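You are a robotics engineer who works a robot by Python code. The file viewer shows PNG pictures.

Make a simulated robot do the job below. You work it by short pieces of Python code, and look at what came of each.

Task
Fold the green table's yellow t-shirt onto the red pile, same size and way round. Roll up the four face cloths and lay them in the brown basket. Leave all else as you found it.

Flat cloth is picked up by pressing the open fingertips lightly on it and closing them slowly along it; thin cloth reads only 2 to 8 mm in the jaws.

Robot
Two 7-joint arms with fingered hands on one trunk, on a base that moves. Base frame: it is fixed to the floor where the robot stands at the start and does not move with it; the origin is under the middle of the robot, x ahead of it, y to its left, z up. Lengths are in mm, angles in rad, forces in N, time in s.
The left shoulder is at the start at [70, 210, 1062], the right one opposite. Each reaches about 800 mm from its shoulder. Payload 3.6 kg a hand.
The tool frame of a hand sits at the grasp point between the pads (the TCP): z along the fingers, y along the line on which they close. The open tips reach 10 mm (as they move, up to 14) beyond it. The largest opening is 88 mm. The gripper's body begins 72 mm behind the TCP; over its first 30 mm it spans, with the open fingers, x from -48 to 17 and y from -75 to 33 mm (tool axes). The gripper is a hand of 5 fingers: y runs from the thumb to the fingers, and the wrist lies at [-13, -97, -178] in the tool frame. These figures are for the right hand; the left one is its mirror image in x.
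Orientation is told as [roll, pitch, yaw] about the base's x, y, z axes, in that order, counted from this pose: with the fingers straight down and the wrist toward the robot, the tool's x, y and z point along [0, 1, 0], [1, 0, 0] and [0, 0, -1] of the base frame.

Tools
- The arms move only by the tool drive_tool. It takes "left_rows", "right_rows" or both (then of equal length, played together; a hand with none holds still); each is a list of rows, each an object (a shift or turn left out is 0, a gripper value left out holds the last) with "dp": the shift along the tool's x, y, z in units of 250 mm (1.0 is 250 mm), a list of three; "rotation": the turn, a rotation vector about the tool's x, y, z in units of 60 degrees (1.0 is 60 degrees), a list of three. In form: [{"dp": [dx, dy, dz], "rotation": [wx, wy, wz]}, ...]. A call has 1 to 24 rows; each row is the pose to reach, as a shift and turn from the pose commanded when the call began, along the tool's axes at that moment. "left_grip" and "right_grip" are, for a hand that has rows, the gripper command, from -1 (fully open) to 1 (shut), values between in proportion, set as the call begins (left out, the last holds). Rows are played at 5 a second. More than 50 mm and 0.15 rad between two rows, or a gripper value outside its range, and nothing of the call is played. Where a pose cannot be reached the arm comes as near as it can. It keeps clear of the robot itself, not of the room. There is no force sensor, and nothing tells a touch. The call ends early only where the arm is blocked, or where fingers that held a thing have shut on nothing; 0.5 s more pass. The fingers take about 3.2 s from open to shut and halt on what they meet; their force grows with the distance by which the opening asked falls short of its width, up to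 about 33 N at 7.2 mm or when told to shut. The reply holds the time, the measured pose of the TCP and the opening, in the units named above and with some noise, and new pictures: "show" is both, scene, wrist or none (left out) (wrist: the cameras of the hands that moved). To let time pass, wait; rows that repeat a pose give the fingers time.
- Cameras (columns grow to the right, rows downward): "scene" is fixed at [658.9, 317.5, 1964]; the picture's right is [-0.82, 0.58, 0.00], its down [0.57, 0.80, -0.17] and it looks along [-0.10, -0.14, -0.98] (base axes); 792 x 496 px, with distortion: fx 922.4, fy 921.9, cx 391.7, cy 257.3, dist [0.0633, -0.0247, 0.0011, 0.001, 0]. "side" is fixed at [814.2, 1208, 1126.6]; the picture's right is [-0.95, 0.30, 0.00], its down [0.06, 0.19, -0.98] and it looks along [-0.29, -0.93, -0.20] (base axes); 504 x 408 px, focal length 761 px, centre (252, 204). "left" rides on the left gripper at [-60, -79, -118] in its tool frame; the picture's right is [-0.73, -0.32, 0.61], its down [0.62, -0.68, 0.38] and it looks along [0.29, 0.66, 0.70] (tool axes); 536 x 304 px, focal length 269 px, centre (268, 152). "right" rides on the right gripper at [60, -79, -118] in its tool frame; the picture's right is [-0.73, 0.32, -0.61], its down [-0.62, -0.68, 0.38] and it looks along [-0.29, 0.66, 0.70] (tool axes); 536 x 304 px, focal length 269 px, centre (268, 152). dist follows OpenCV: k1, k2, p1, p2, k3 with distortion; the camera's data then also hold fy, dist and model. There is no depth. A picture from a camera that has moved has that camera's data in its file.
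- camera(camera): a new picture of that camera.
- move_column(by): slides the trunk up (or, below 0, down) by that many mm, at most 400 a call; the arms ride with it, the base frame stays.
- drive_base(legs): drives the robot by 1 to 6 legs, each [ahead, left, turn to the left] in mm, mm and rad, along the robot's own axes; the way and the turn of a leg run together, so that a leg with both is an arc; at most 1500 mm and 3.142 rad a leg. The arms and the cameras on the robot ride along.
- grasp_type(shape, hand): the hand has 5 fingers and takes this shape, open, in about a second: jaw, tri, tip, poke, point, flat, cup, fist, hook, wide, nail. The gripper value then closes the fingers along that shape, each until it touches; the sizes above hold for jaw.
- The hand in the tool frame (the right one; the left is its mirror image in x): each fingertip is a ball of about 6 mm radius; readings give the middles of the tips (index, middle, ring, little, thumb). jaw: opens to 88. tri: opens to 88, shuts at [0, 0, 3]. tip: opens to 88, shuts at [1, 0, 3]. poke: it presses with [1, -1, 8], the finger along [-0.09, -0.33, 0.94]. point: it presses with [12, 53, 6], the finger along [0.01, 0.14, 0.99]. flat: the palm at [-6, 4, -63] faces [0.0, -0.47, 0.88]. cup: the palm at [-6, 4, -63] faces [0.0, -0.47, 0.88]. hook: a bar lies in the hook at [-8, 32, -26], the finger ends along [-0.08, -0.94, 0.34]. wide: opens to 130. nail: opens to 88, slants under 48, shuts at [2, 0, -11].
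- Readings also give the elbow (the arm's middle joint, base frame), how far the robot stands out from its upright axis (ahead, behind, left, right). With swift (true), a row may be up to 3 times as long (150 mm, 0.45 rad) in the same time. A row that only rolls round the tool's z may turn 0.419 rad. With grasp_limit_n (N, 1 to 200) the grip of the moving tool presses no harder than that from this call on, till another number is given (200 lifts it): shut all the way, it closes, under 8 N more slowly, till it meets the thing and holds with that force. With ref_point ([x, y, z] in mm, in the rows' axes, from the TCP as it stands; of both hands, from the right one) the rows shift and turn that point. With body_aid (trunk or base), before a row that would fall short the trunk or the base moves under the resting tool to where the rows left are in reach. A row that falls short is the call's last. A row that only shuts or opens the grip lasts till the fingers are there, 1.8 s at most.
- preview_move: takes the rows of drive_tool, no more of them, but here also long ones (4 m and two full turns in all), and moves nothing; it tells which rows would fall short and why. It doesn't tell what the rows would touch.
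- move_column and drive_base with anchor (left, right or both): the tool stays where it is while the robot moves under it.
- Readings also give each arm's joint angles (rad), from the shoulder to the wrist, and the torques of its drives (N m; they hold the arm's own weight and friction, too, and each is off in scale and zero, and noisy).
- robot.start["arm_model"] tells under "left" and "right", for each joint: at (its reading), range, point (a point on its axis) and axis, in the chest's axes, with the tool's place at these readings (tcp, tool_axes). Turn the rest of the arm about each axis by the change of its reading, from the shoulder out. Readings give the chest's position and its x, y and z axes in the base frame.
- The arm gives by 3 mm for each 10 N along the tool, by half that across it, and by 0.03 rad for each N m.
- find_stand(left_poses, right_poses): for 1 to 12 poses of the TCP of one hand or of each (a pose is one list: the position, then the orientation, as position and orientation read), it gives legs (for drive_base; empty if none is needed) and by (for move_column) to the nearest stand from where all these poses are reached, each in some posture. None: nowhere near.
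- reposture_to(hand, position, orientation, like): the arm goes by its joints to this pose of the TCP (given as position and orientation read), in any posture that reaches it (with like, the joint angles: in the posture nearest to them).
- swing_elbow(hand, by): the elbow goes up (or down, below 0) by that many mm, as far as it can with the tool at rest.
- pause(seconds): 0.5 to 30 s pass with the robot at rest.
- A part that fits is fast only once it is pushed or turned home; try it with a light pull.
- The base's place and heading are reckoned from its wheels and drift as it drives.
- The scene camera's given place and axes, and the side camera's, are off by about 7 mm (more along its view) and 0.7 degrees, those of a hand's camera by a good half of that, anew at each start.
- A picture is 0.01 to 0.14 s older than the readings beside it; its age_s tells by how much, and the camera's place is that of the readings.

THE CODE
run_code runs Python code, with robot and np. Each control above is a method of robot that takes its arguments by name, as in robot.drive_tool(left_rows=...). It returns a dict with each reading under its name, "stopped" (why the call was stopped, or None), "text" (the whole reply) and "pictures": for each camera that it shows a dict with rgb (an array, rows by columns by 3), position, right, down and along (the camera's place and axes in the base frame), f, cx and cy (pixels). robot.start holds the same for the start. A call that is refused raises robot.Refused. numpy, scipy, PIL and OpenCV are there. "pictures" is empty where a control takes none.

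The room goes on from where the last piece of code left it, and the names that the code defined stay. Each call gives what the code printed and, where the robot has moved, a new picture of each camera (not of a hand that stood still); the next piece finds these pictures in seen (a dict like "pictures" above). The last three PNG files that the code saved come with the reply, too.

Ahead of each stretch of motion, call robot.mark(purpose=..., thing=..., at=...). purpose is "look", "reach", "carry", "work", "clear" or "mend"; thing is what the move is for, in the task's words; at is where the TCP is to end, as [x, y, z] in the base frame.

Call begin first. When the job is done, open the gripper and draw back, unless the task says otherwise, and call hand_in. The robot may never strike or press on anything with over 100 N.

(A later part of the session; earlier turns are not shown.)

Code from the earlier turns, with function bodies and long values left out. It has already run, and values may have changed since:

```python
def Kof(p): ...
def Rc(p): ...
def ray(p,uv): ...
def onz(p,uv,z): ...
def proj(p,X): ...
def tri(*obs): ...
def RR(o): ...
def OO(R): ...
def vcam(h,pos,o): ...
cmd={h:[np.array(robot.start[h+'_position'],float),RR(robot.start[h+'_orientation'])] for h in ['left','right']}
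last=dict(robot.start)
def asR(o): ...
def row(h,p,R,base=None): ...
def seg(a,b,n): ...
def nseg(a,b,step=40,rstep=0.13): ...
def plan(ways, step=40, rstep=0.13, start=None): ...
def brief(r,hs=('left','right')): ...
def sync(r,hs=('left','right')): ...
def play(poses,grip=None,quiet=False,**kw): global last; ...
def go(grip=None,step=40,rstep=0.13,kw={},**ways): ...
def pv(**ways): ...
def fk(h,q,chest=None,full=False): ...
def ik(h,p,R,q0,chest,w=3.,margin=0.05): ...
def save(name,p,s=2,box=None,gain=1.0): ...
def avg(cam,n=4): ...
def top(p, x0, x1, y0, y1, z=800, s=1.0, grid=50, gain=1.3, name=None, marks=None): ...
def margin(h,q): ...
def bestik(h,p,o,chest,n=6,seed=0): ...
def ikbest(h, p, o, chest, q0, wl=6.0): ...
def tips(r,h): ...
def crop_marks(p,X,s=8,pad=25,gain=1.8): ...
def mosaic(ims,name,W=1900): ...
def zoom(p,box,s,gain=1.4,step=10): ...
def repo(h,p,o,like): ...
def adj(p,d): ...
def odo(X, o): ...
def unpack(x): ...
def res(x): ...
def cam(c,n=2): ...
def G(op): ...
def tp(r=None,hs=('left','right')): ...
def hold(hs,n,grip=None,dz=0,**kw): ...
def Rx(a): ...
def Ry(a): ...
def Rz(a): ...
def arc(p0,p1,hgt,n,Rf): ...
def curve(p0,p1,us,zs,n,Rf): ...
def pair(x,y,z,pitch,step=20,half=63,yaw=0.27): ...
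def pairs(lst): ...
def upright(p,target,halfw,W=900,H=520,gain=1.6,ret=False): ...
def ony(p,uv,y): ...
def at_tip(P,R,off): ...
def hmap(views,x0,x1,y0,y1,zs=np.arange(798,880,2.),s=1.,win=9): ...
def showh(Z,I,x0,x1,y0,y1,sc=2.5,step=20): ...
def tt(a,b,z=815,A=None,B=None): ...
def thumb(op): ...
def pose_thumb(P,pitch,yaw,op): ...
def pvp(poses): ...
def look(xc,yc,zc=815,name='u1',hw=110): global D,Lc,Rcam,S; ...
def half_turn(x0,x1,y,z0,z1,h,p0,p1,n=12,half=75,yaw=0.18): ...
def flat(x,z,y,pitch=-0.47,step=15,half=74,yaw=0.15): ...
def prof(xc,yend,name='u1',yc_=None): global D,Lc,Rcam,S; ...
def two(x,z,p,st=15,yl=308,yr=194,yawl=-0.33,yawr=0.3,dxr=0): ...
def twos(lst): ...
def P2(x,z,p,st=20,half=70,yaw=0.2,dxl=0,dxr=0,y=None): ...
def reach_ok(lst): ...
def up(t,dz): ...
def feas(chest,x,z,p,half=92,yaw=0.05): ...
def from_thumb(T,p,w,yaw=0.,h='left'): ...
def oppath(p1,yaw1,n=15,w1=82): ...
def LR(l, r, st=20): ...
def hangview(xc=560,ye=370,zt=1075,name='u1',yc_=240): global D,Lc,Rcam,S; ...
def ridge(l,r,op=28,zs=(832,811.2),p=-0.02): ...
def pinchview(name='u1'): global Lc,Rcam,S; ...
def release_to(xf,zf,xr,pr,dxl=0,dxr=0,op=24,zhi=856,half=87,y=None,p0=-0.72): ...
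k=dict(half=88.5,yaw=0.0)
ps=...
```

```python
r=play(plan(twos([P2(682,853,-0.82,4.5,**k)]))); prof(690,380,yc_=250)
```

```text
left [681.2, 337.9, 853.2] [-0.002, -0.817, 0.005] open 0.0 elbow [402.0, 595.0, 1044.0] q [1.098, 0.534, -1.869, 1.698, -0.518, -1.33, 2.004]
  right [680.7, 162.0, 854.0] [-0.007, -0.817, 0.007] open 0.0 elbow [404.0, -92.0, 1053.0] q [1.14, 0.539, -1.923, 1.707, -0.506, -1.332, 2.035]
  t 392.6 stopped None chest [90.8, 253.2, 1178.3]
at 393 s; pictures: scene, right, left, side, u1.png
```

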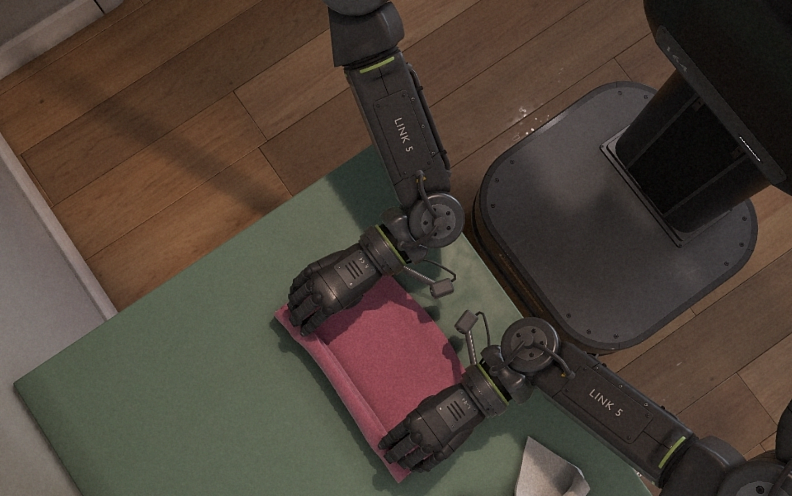

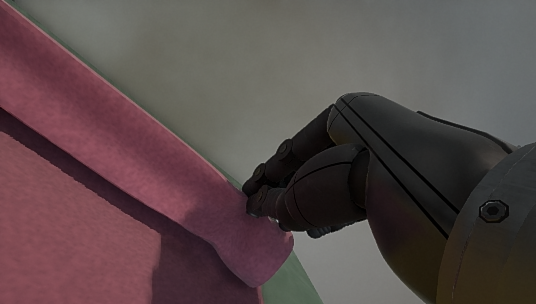

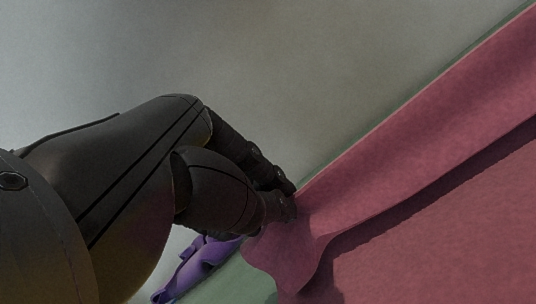

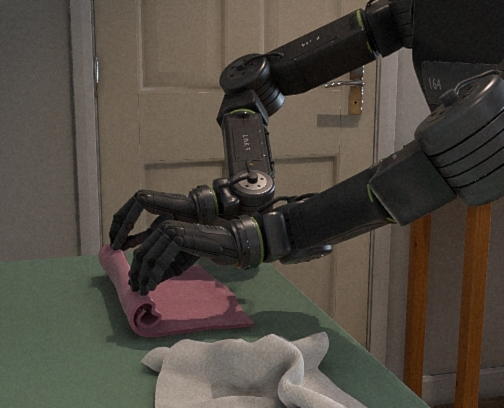

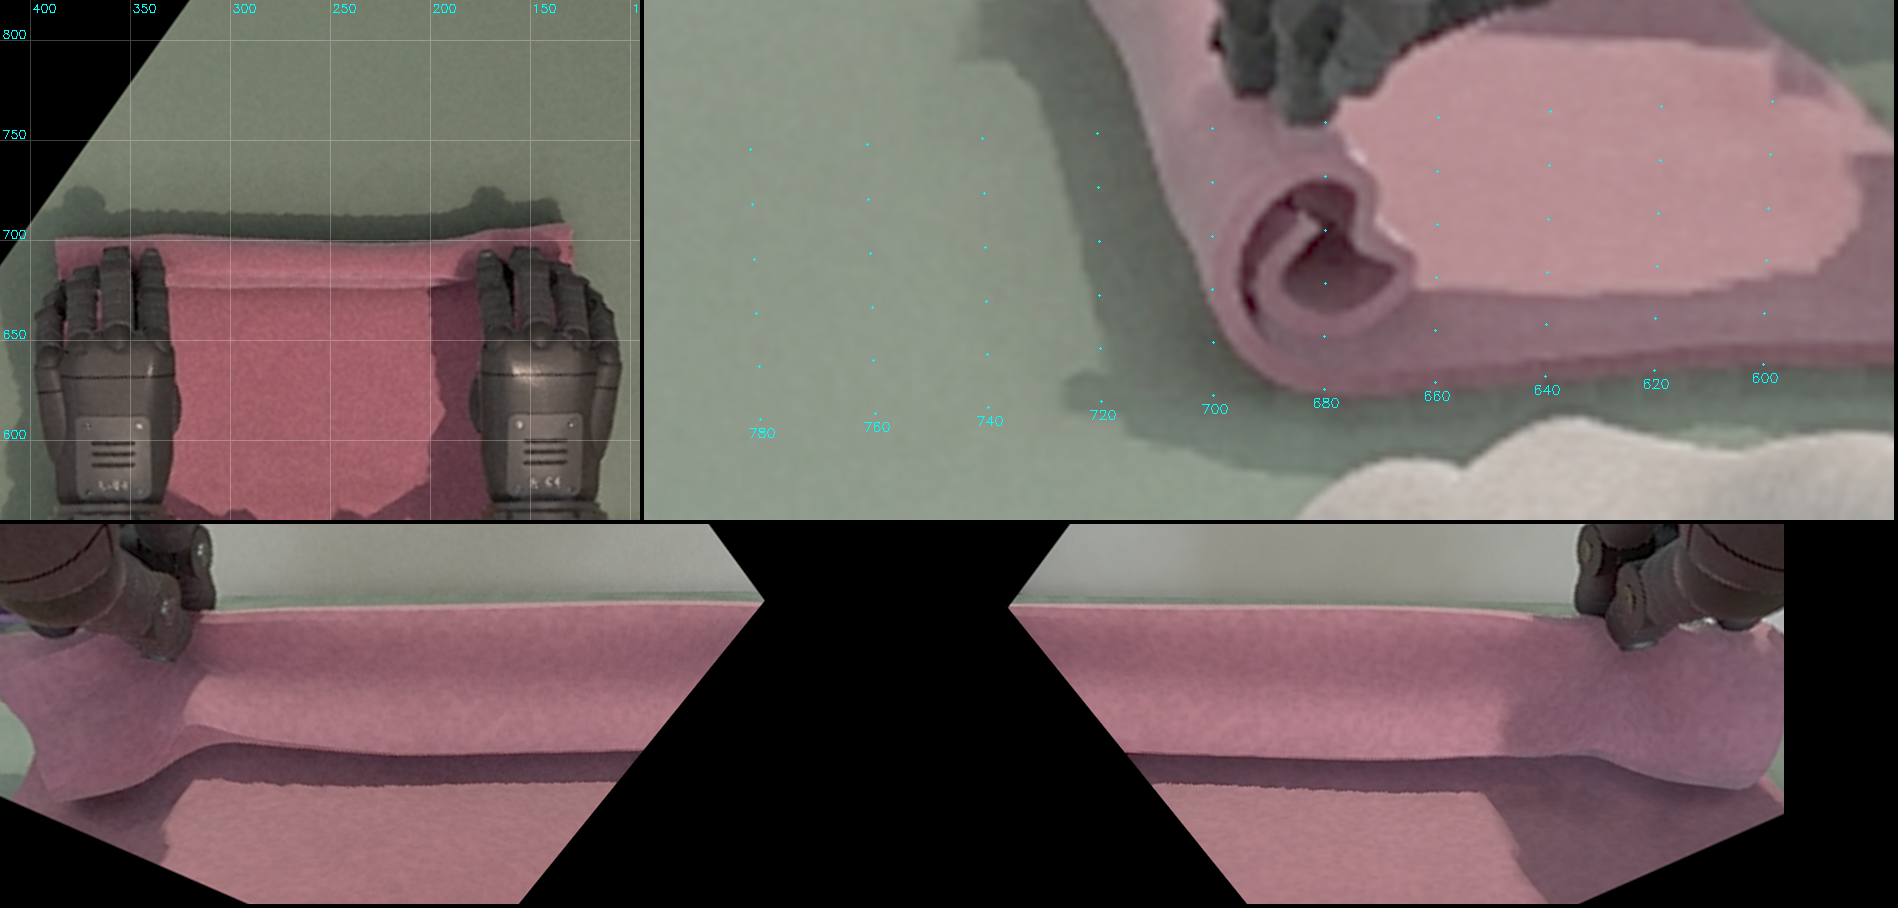

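```python
r=play(plan(twos([P2(668,842,-0.82,9,**k),P2(656,833,-0.82,8,**k),P2(649,826,-0.8,8,**k)]))); tp(); prof(670,380,yc_=250)
```

```text
left [648.5, 338.3, 826.9] [-0.002, -0.801, 0.003] open 0.0 elbow [367.0, 604.0, 1001.0] q [0.881, 0.571, -1.702, 1.733, -0.66, -1.311, 1.909]
  right [647.5, 162.1, 827.1] [-0.007, -0.801, 0.007] open 0.0 elbow [370.0, -102.0, 1009.9] q [0.922, 0.579, -1.754, 1.74, -0.646, -1.318, 1.937]
  t 394.3 stopped None chest [90.4, 253.2, 1178.4]
   left tool tips [[-6.5, 4.6, 3.8], [9.9, 4.5, 4.4], [22.6, -1.9, -0.7], [36.1, 0.3, -10.5], [-0.2, -5.1, 2.9]] 
      z bottoms [821.6 821.1 820.  828.4 815.2] tq [10.51, 3.05, 4.4, 1.08, -0.52, -0.69, -0.13]
   right tool tips [[5.6, 3.2, 4.5], [-8.6, 3.4, 4.4], [-22.1, -0.7, 1.0], [-36.4, 0.0, -10.2], [-1.3, -2.9, 1.6]] 
      z bottoms [820.2 820.5 820.  828.4 817.9] tq [9.57, 2.56, 4.54, 1.52, -0.55, -0.66, -0.03]
at 394 s; pictures: scene, right, left, side, u1.png
```

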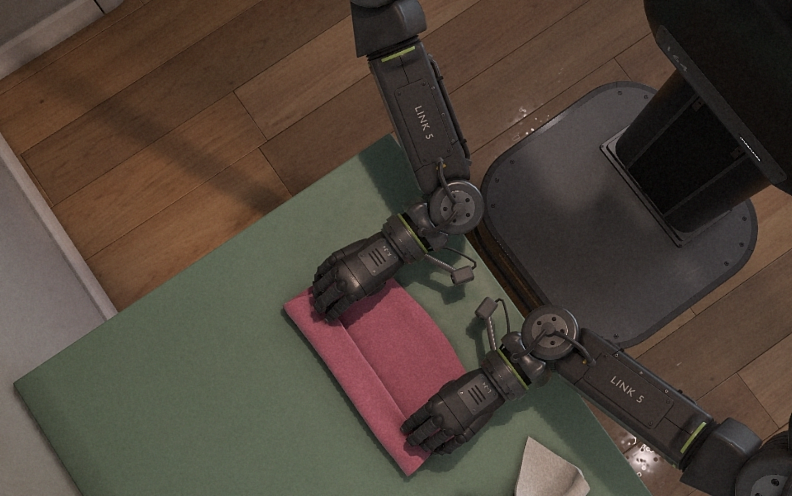

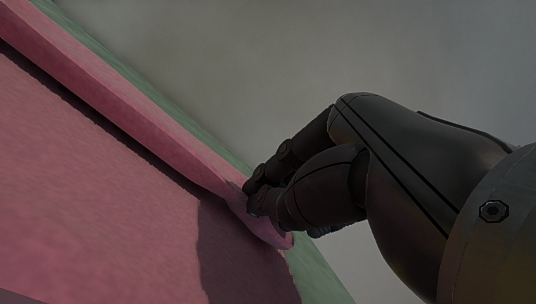

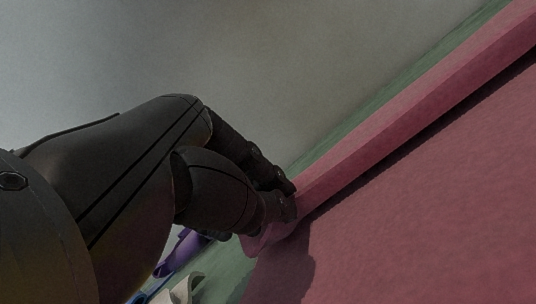

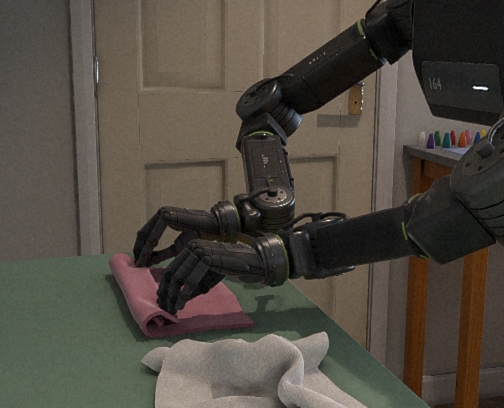

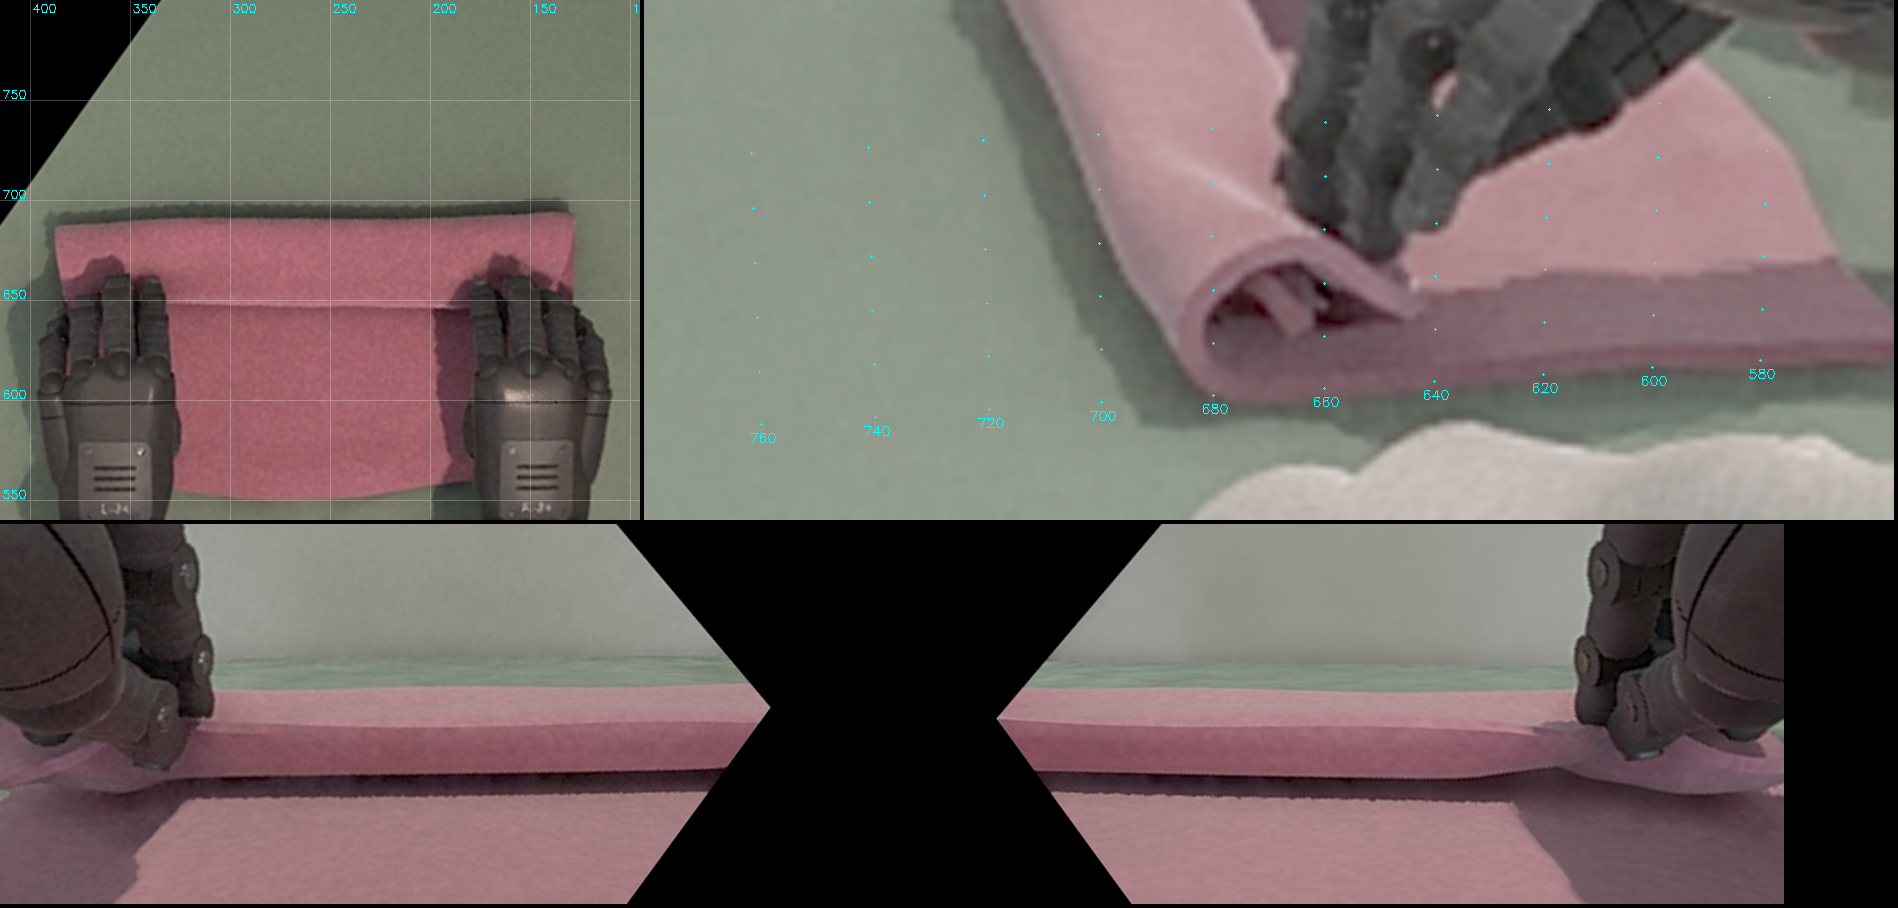

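```python
robot.mark(purpose='reach',thing='pink face cloth',at=[685,250,857])
ps=release_to(649,826,683,0.5,-1,1,zhi=862,p0=-0.8)
if pvp(ps):
    r=play(ps,{'left':G(27),'right':G(27)}); prof(670,380,yc_=250)
```

```text
left [684.9, 337.3, 857.0] [0.003, 0.501, -0.002] open 26.5 elbow [452.0, 525.1, 1108.0] q [1.333, 0.297, -1.531, 1.037, 1.285, -1.325, 0.768]
  right [686.8, 163.1, 857.3] [-0.002, 0.501, 0.004] open 28.9 elbow [451.0, -20.0, 1112.0] q [1.349, 0.298, -1.562, 1.026, 1.314, -1.306, 0.754]
  t 398.7 stopped None chest [91.9, 253.2, 1177.9]
at 399 s; pictures: scene, right, left, side, u1.png
```

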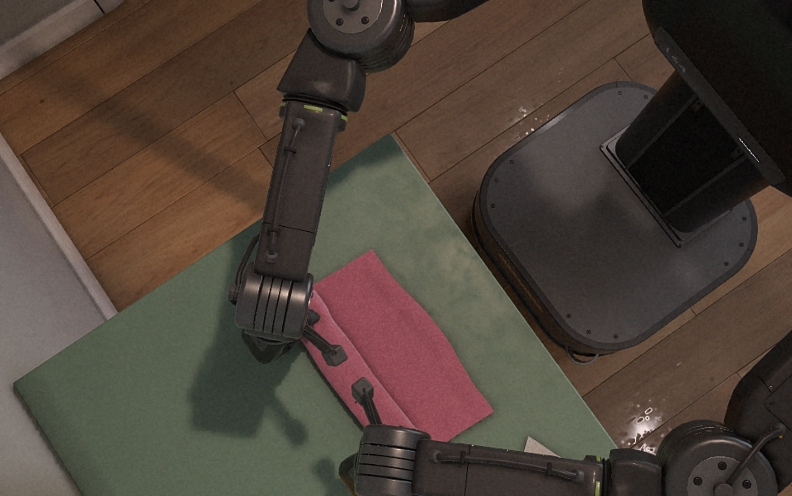

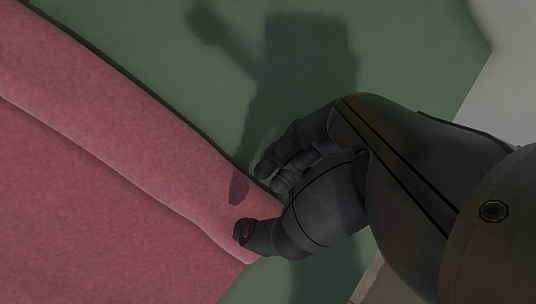

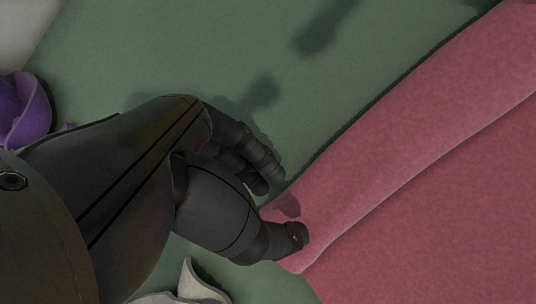

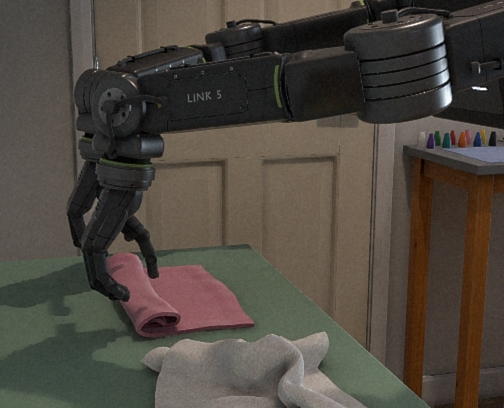

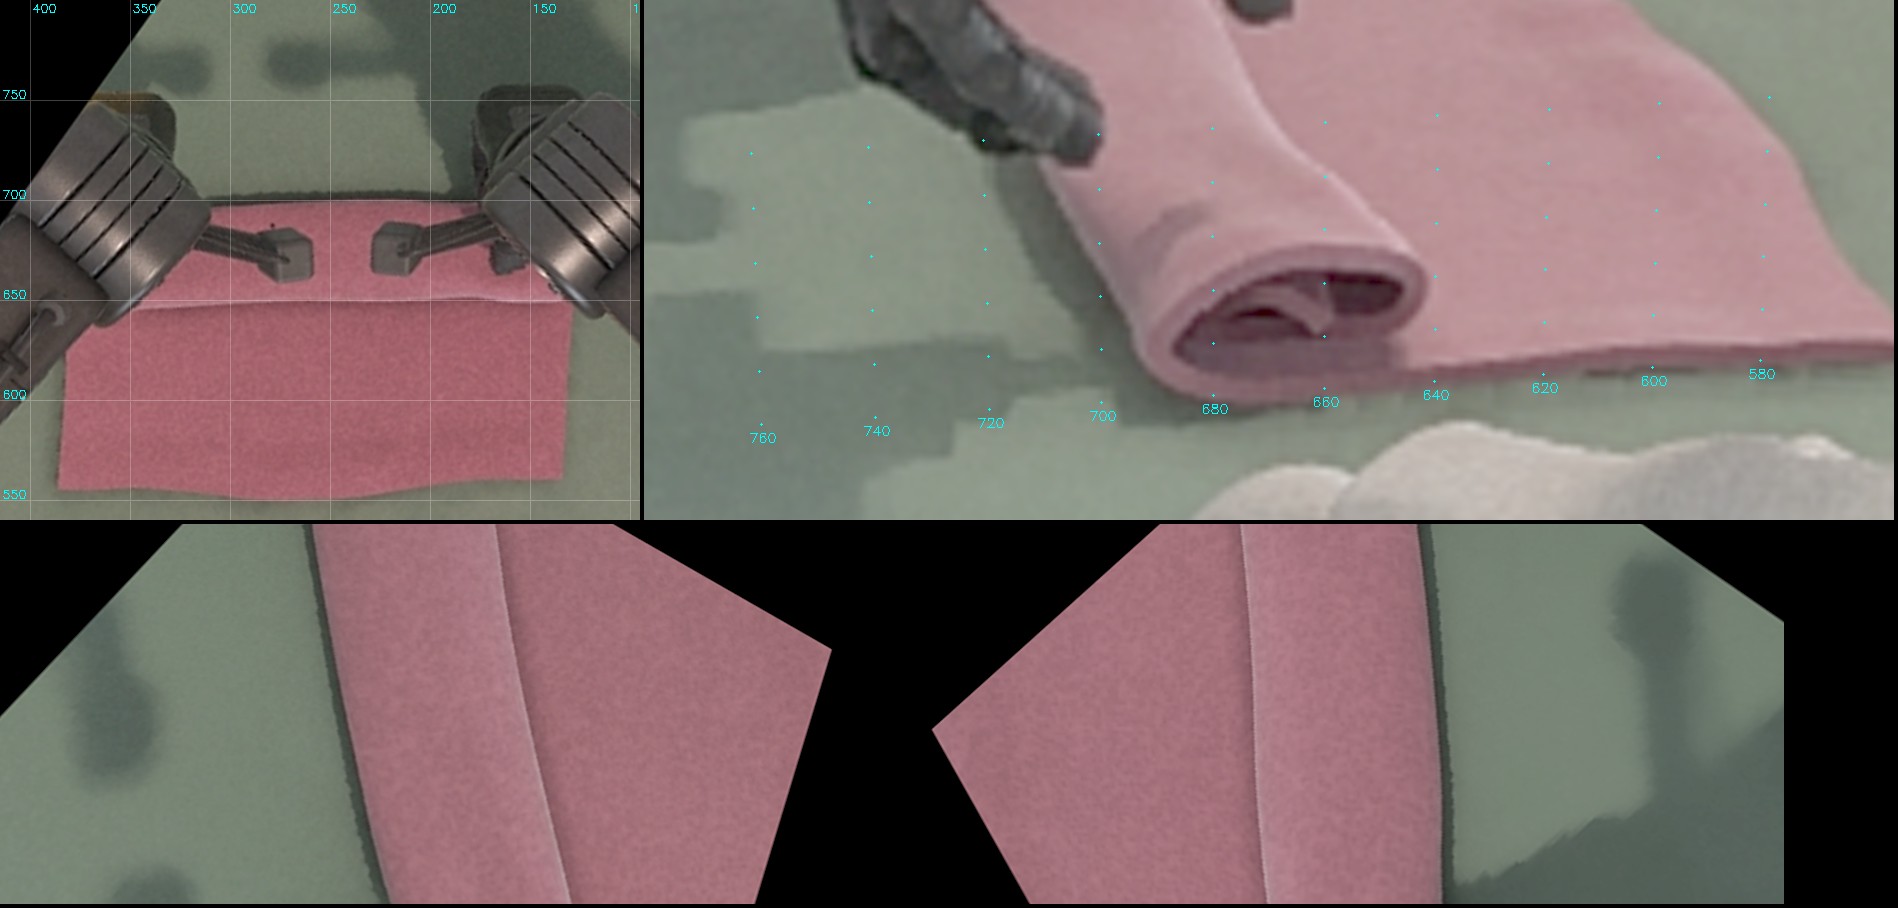

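```python
robot.mark(purpose='reach',thing='pink face cloth',at=[688,250,818])
def rear_pinch(xl,xr,half=87,z=819.6,zc=817.8,p=0.48,pc=0.42,y=None):
    x=(xl+xr)/2;k=dict(half=half,yaw=0.0,dxl=xl-x,dxr=xr-x,y=y)
    play(plan(twos([P2(x+2,z+16,p,11,**k),P2(x,z,p,7,**k)])),quiet=True)
    r=play(plan(twos([P2(x,zc,pc,(z-zc)/4.5,**k)])),{'left':1,'right':1}); tp(); return r
r=rear_pinch(686,689)
prof(670,380,yc_=250,name='u0')
ok=all(last[h+'_fingertips'][4][2]>1.0 for h in ('left','right')); print(ok)
if ok:
    robot.mark(purpose='work',thing='pink face cloth',at=[610,250,830])
    k=dict(half=88.5,yaw=0.0)
    ps=plan(twos([P2(689,828,0.15,11,dxl=-1,dxr=1,**k),P2(681,842,-0.27,12,**k),P2(664,852,-0.7,12,**k),P2(644,852,-0.83,10,**k)]),rstep=0.14)
    if pvp(ps):
        r=play(ps); tp(); prof(650,380,yc_=250)
```

```text
left [686.5, 337.1, 817.5] [-0.002, 0.422, -0.003] open 0.0 elbow [448.0, 529.0, 1096.0] q [1.3, 0.309, -1.627, 1.065, 1.236, -1.171, 0.836]
  right [689.5, 163.5, 819.2] [0.0, 0.414, 0.005] open 0.0 elbow [447.0, -24.0, 1101.0] q [1.318, 0.312, -1.653, 1.059, 1.257, -1.152, 0.827]
  t 402.5 stopped None chest [91.7, 253.1, 1177.9]
   left tool tips [[-6.2, 4.5, 4.2], [9.6, 3.3, 4.2], [22.8, 0.3, 1.5], [36.5, 2.2, -10.3], [-0.3, -11.4, 3.4]] 
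      z bottoms [805.8 806.3 810.  819.9 813.1] tq [14.94, 0.39, 3.9, -0.24, -0.16, -0.03, -0.1]
   right tool tips [[6.6, 4.6, 3.9], [-9.2, 3.8, 5.2], [-23.1, 2.0, -0.8], [-35.7, 1.1, -10.2], [-0.2, -10.5, 4.3]] 
      z bottoms [807.8 806.9 813.1 822.1 813.5] tq [13.71, 0.33, 4.27, 0.29, -0.14, -0.09, -0.08]
True
  left [643.6, 338.1, 851.8] [-0.004, -0.833, 0.0] open 0.0 elbow [377.0, 610.0, 1020.0] q [0.967, 0.592, -1.777, 1.813, -0.634, -1.381, 1.922]
  right [643.7, 162.0, 853.0] [-0.004, -0.834, 0.002] open 0.0 elbow [377.0, -108.0, 1024.0] q [0.983, 0.6, -1.796, 1.82, -0.628, -1.381, 1.93]
  t 405.8 stopped None chest [90.6, 253.2, 1178.5]
   left tool tips [[-5.8, 7.8, 4.5], [9.0, 4.5, 5.0], [23.0, -1.3, 0.0], [34.6, 0.0, -10.1], [-1.7, -4.5, 2.6]] 
      z bottoms [848.6 845.7 844.8 852.5 840.7] tq [11.14, 1.42, 4.29, 1.57, -0.72, -0.3, 0.0]
   right tool tips [[6.6, 4.6, 3.9], [-9.6, 3.4, 5.2], [-23.3, -2.7, 0.1], [-36.0, -0.9, -9.5], [0.6, -6.3, 3.0]] 
      z bottoms [847.8 846.  845.  852.8 840.3] tq [10.01, 0.84, 5.13, 2.22, -0.73, -0.31, 0.05]
at 406 s; pictures: scene, right, left, side, u0.png, u1.png
```

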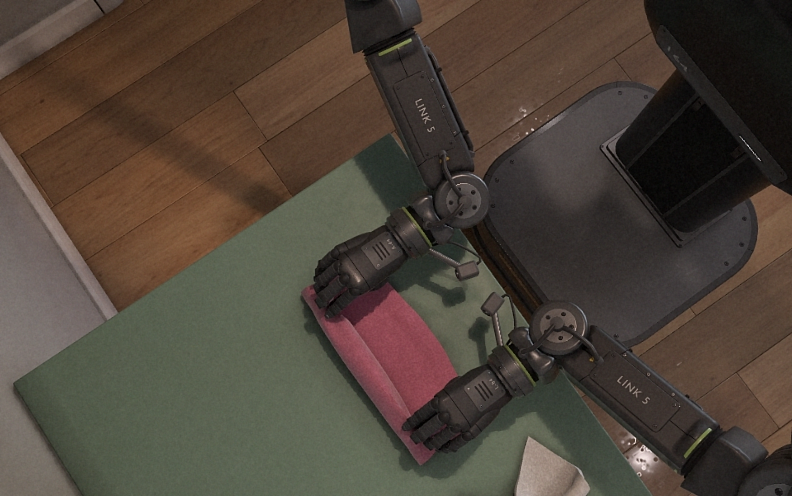

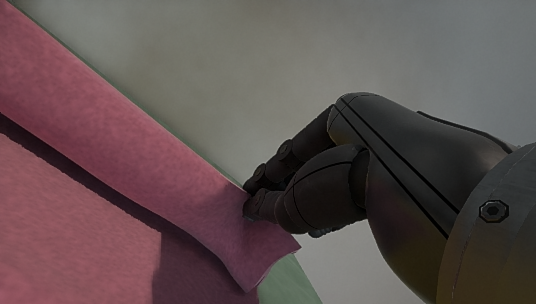

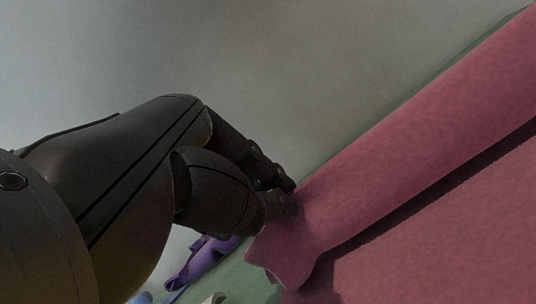

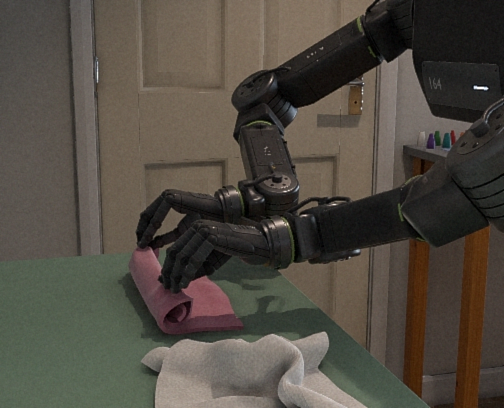

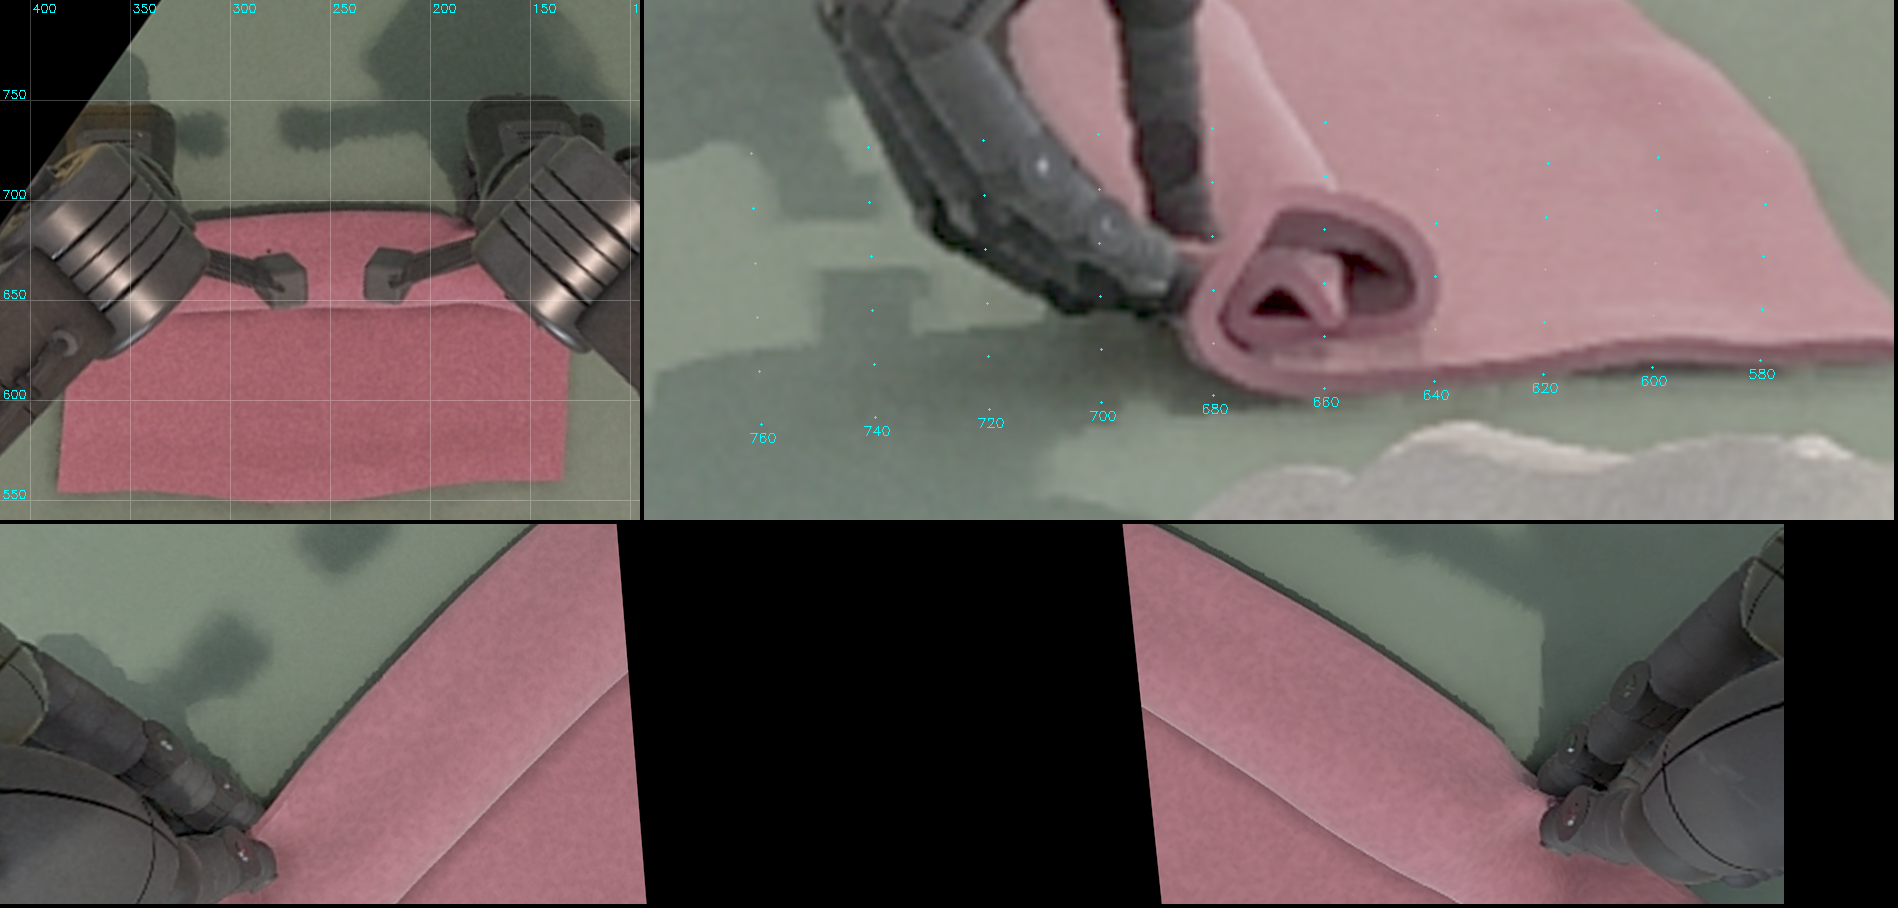

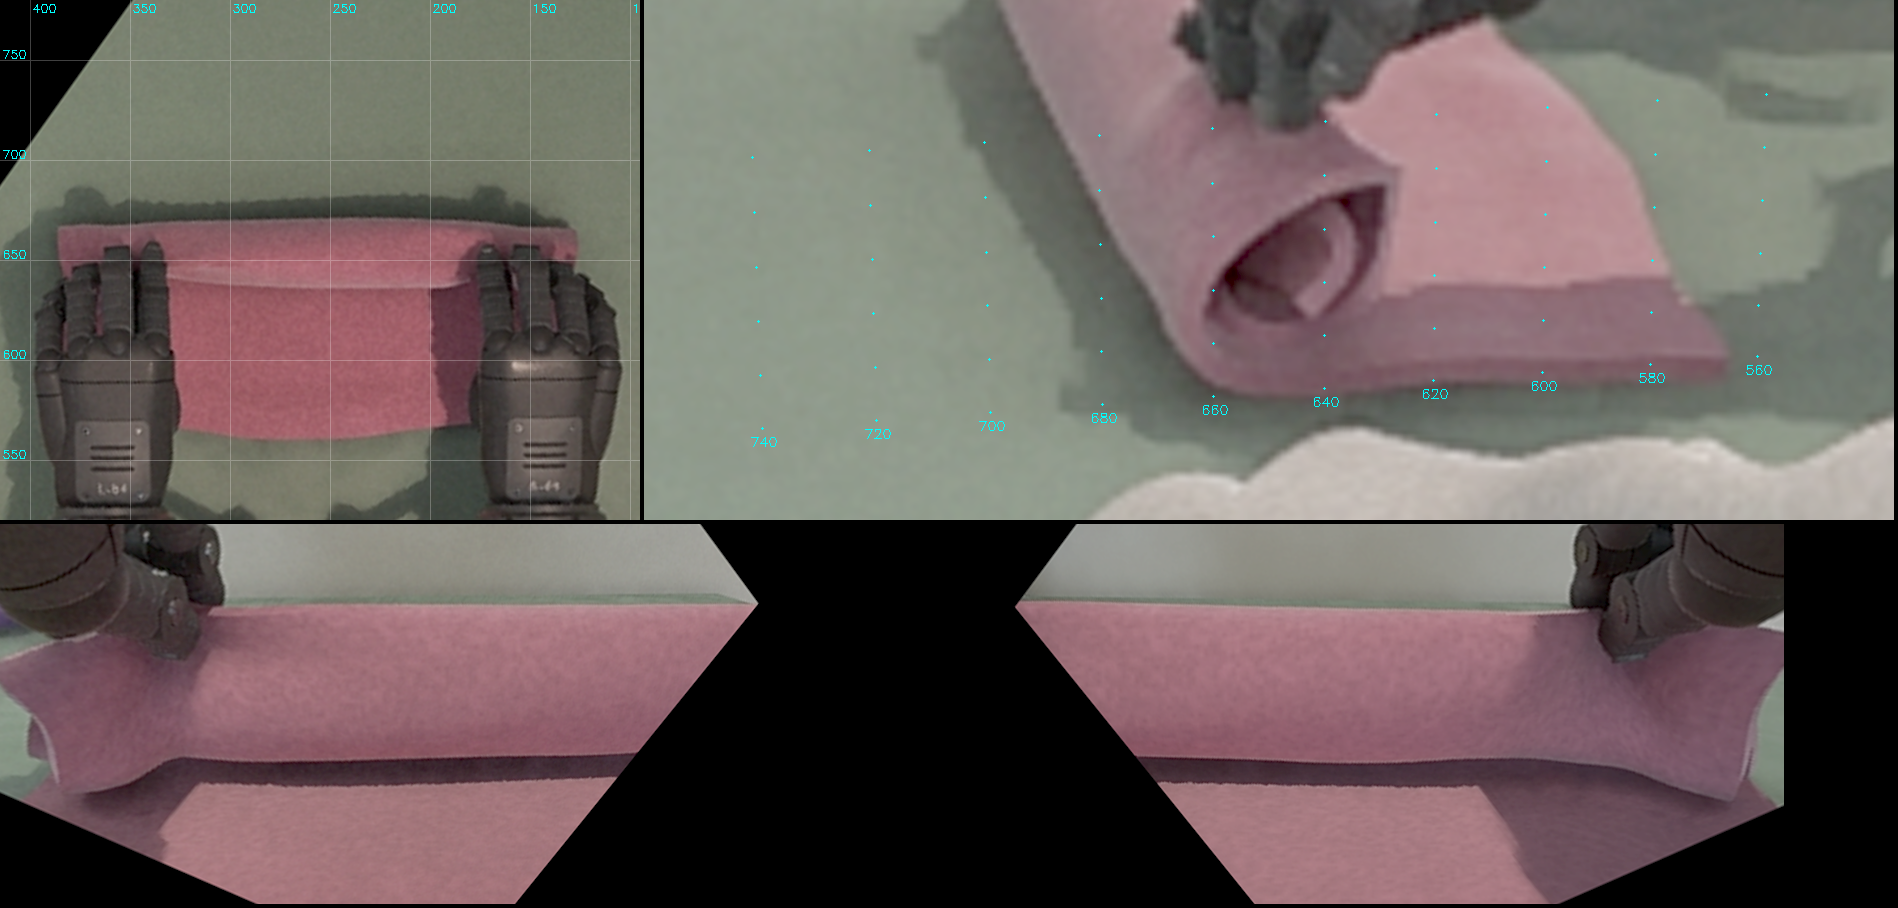

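```python
k=dict(half=88.5,yaw=0.0)
r=play(plan(twos([P2(637,842,-0.83,7,**k),P2(627,834,-0.83,7,**k),P2(619,828,-0.82,7,**k)]))); tp(); prof(640,380,yc_=250,name='u0')
robot.mark(purpose='reach',thing='pink face cloth',at=[658,250,863])
ps=release_to(619,828,656,0.5,0,0,zhi=868,p0=-0.82)
if pvp(ps):
    r=play(ps,{'left':G(28),'right':G(28)}); prof(640,380,yc_=250)
```

```text
left [619.0, 338.3, 828.3] [0.003, -0.822, -0.005] open 0.0 elbow [341.0, 614.0, 981.0] q [0.752, 0.606, -1.609, 1.817, -0.766, -1.33, 1.838]
  right [618.6, 161.9, 829.2] [0.003, -0.822, -0.002] open 0.0 elbow [341.0, -112.0, 986.0] q [0.77, 0.62, -1.628, 1.826, -0.761, -1.33, 1.857]
  t 407.4 stopped None chest [89.9, 253.2, 1178.2]
   left tool tips [[-5.8, 7.8, 4.5], [9.0, 4.5, 5.0], [23.0, -1.3, 0.0], [34.6, 0.0, -10.1], [-1.7, -4.5, 2.6]] 
      z bottoms [824.9 822.2 821.4 829.2 817.2] tq [8.9, 2.03, 3.51, 2.02, -0.54, -0.4, -0.1]
   right tool tips [[6.6, 4.6, 3.9], [-9.6, 3.4, 5.2], [-23.3, -2.7, 0.1], [-36.0, -0.9, -9.5], [0.6, -6.3, 3.0]] 
      z bottoms [823.9 822.1 821.1 828.9 816.5] tq [8.19, 2.2, 4.07, 2.74, -0.64, -0.47, -0.05]
  left [659.3, 337.0, 863.1] [-0.002, 0.501, -0.002] open 29.6 elbow [442.0, 548.0, 1097.0] q [1.278, 0.375, -1.443, 1.227, 1.196, -1.396, 0.86]
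  right [658.8, 163.3, 864.2] [-0.003, 0.501, 0.002] open 29.2 elbow [442.0, -46.0, 1102.0] q [1.299, 0.384, -1.475, 1.232, 1.22, -1.382, 0.857]
  t 411.2 stopped None chest [91.9, 253.3, 1179.2]
at 411 s; pictures: scene, right, left, side, u0.png, u1.png
```

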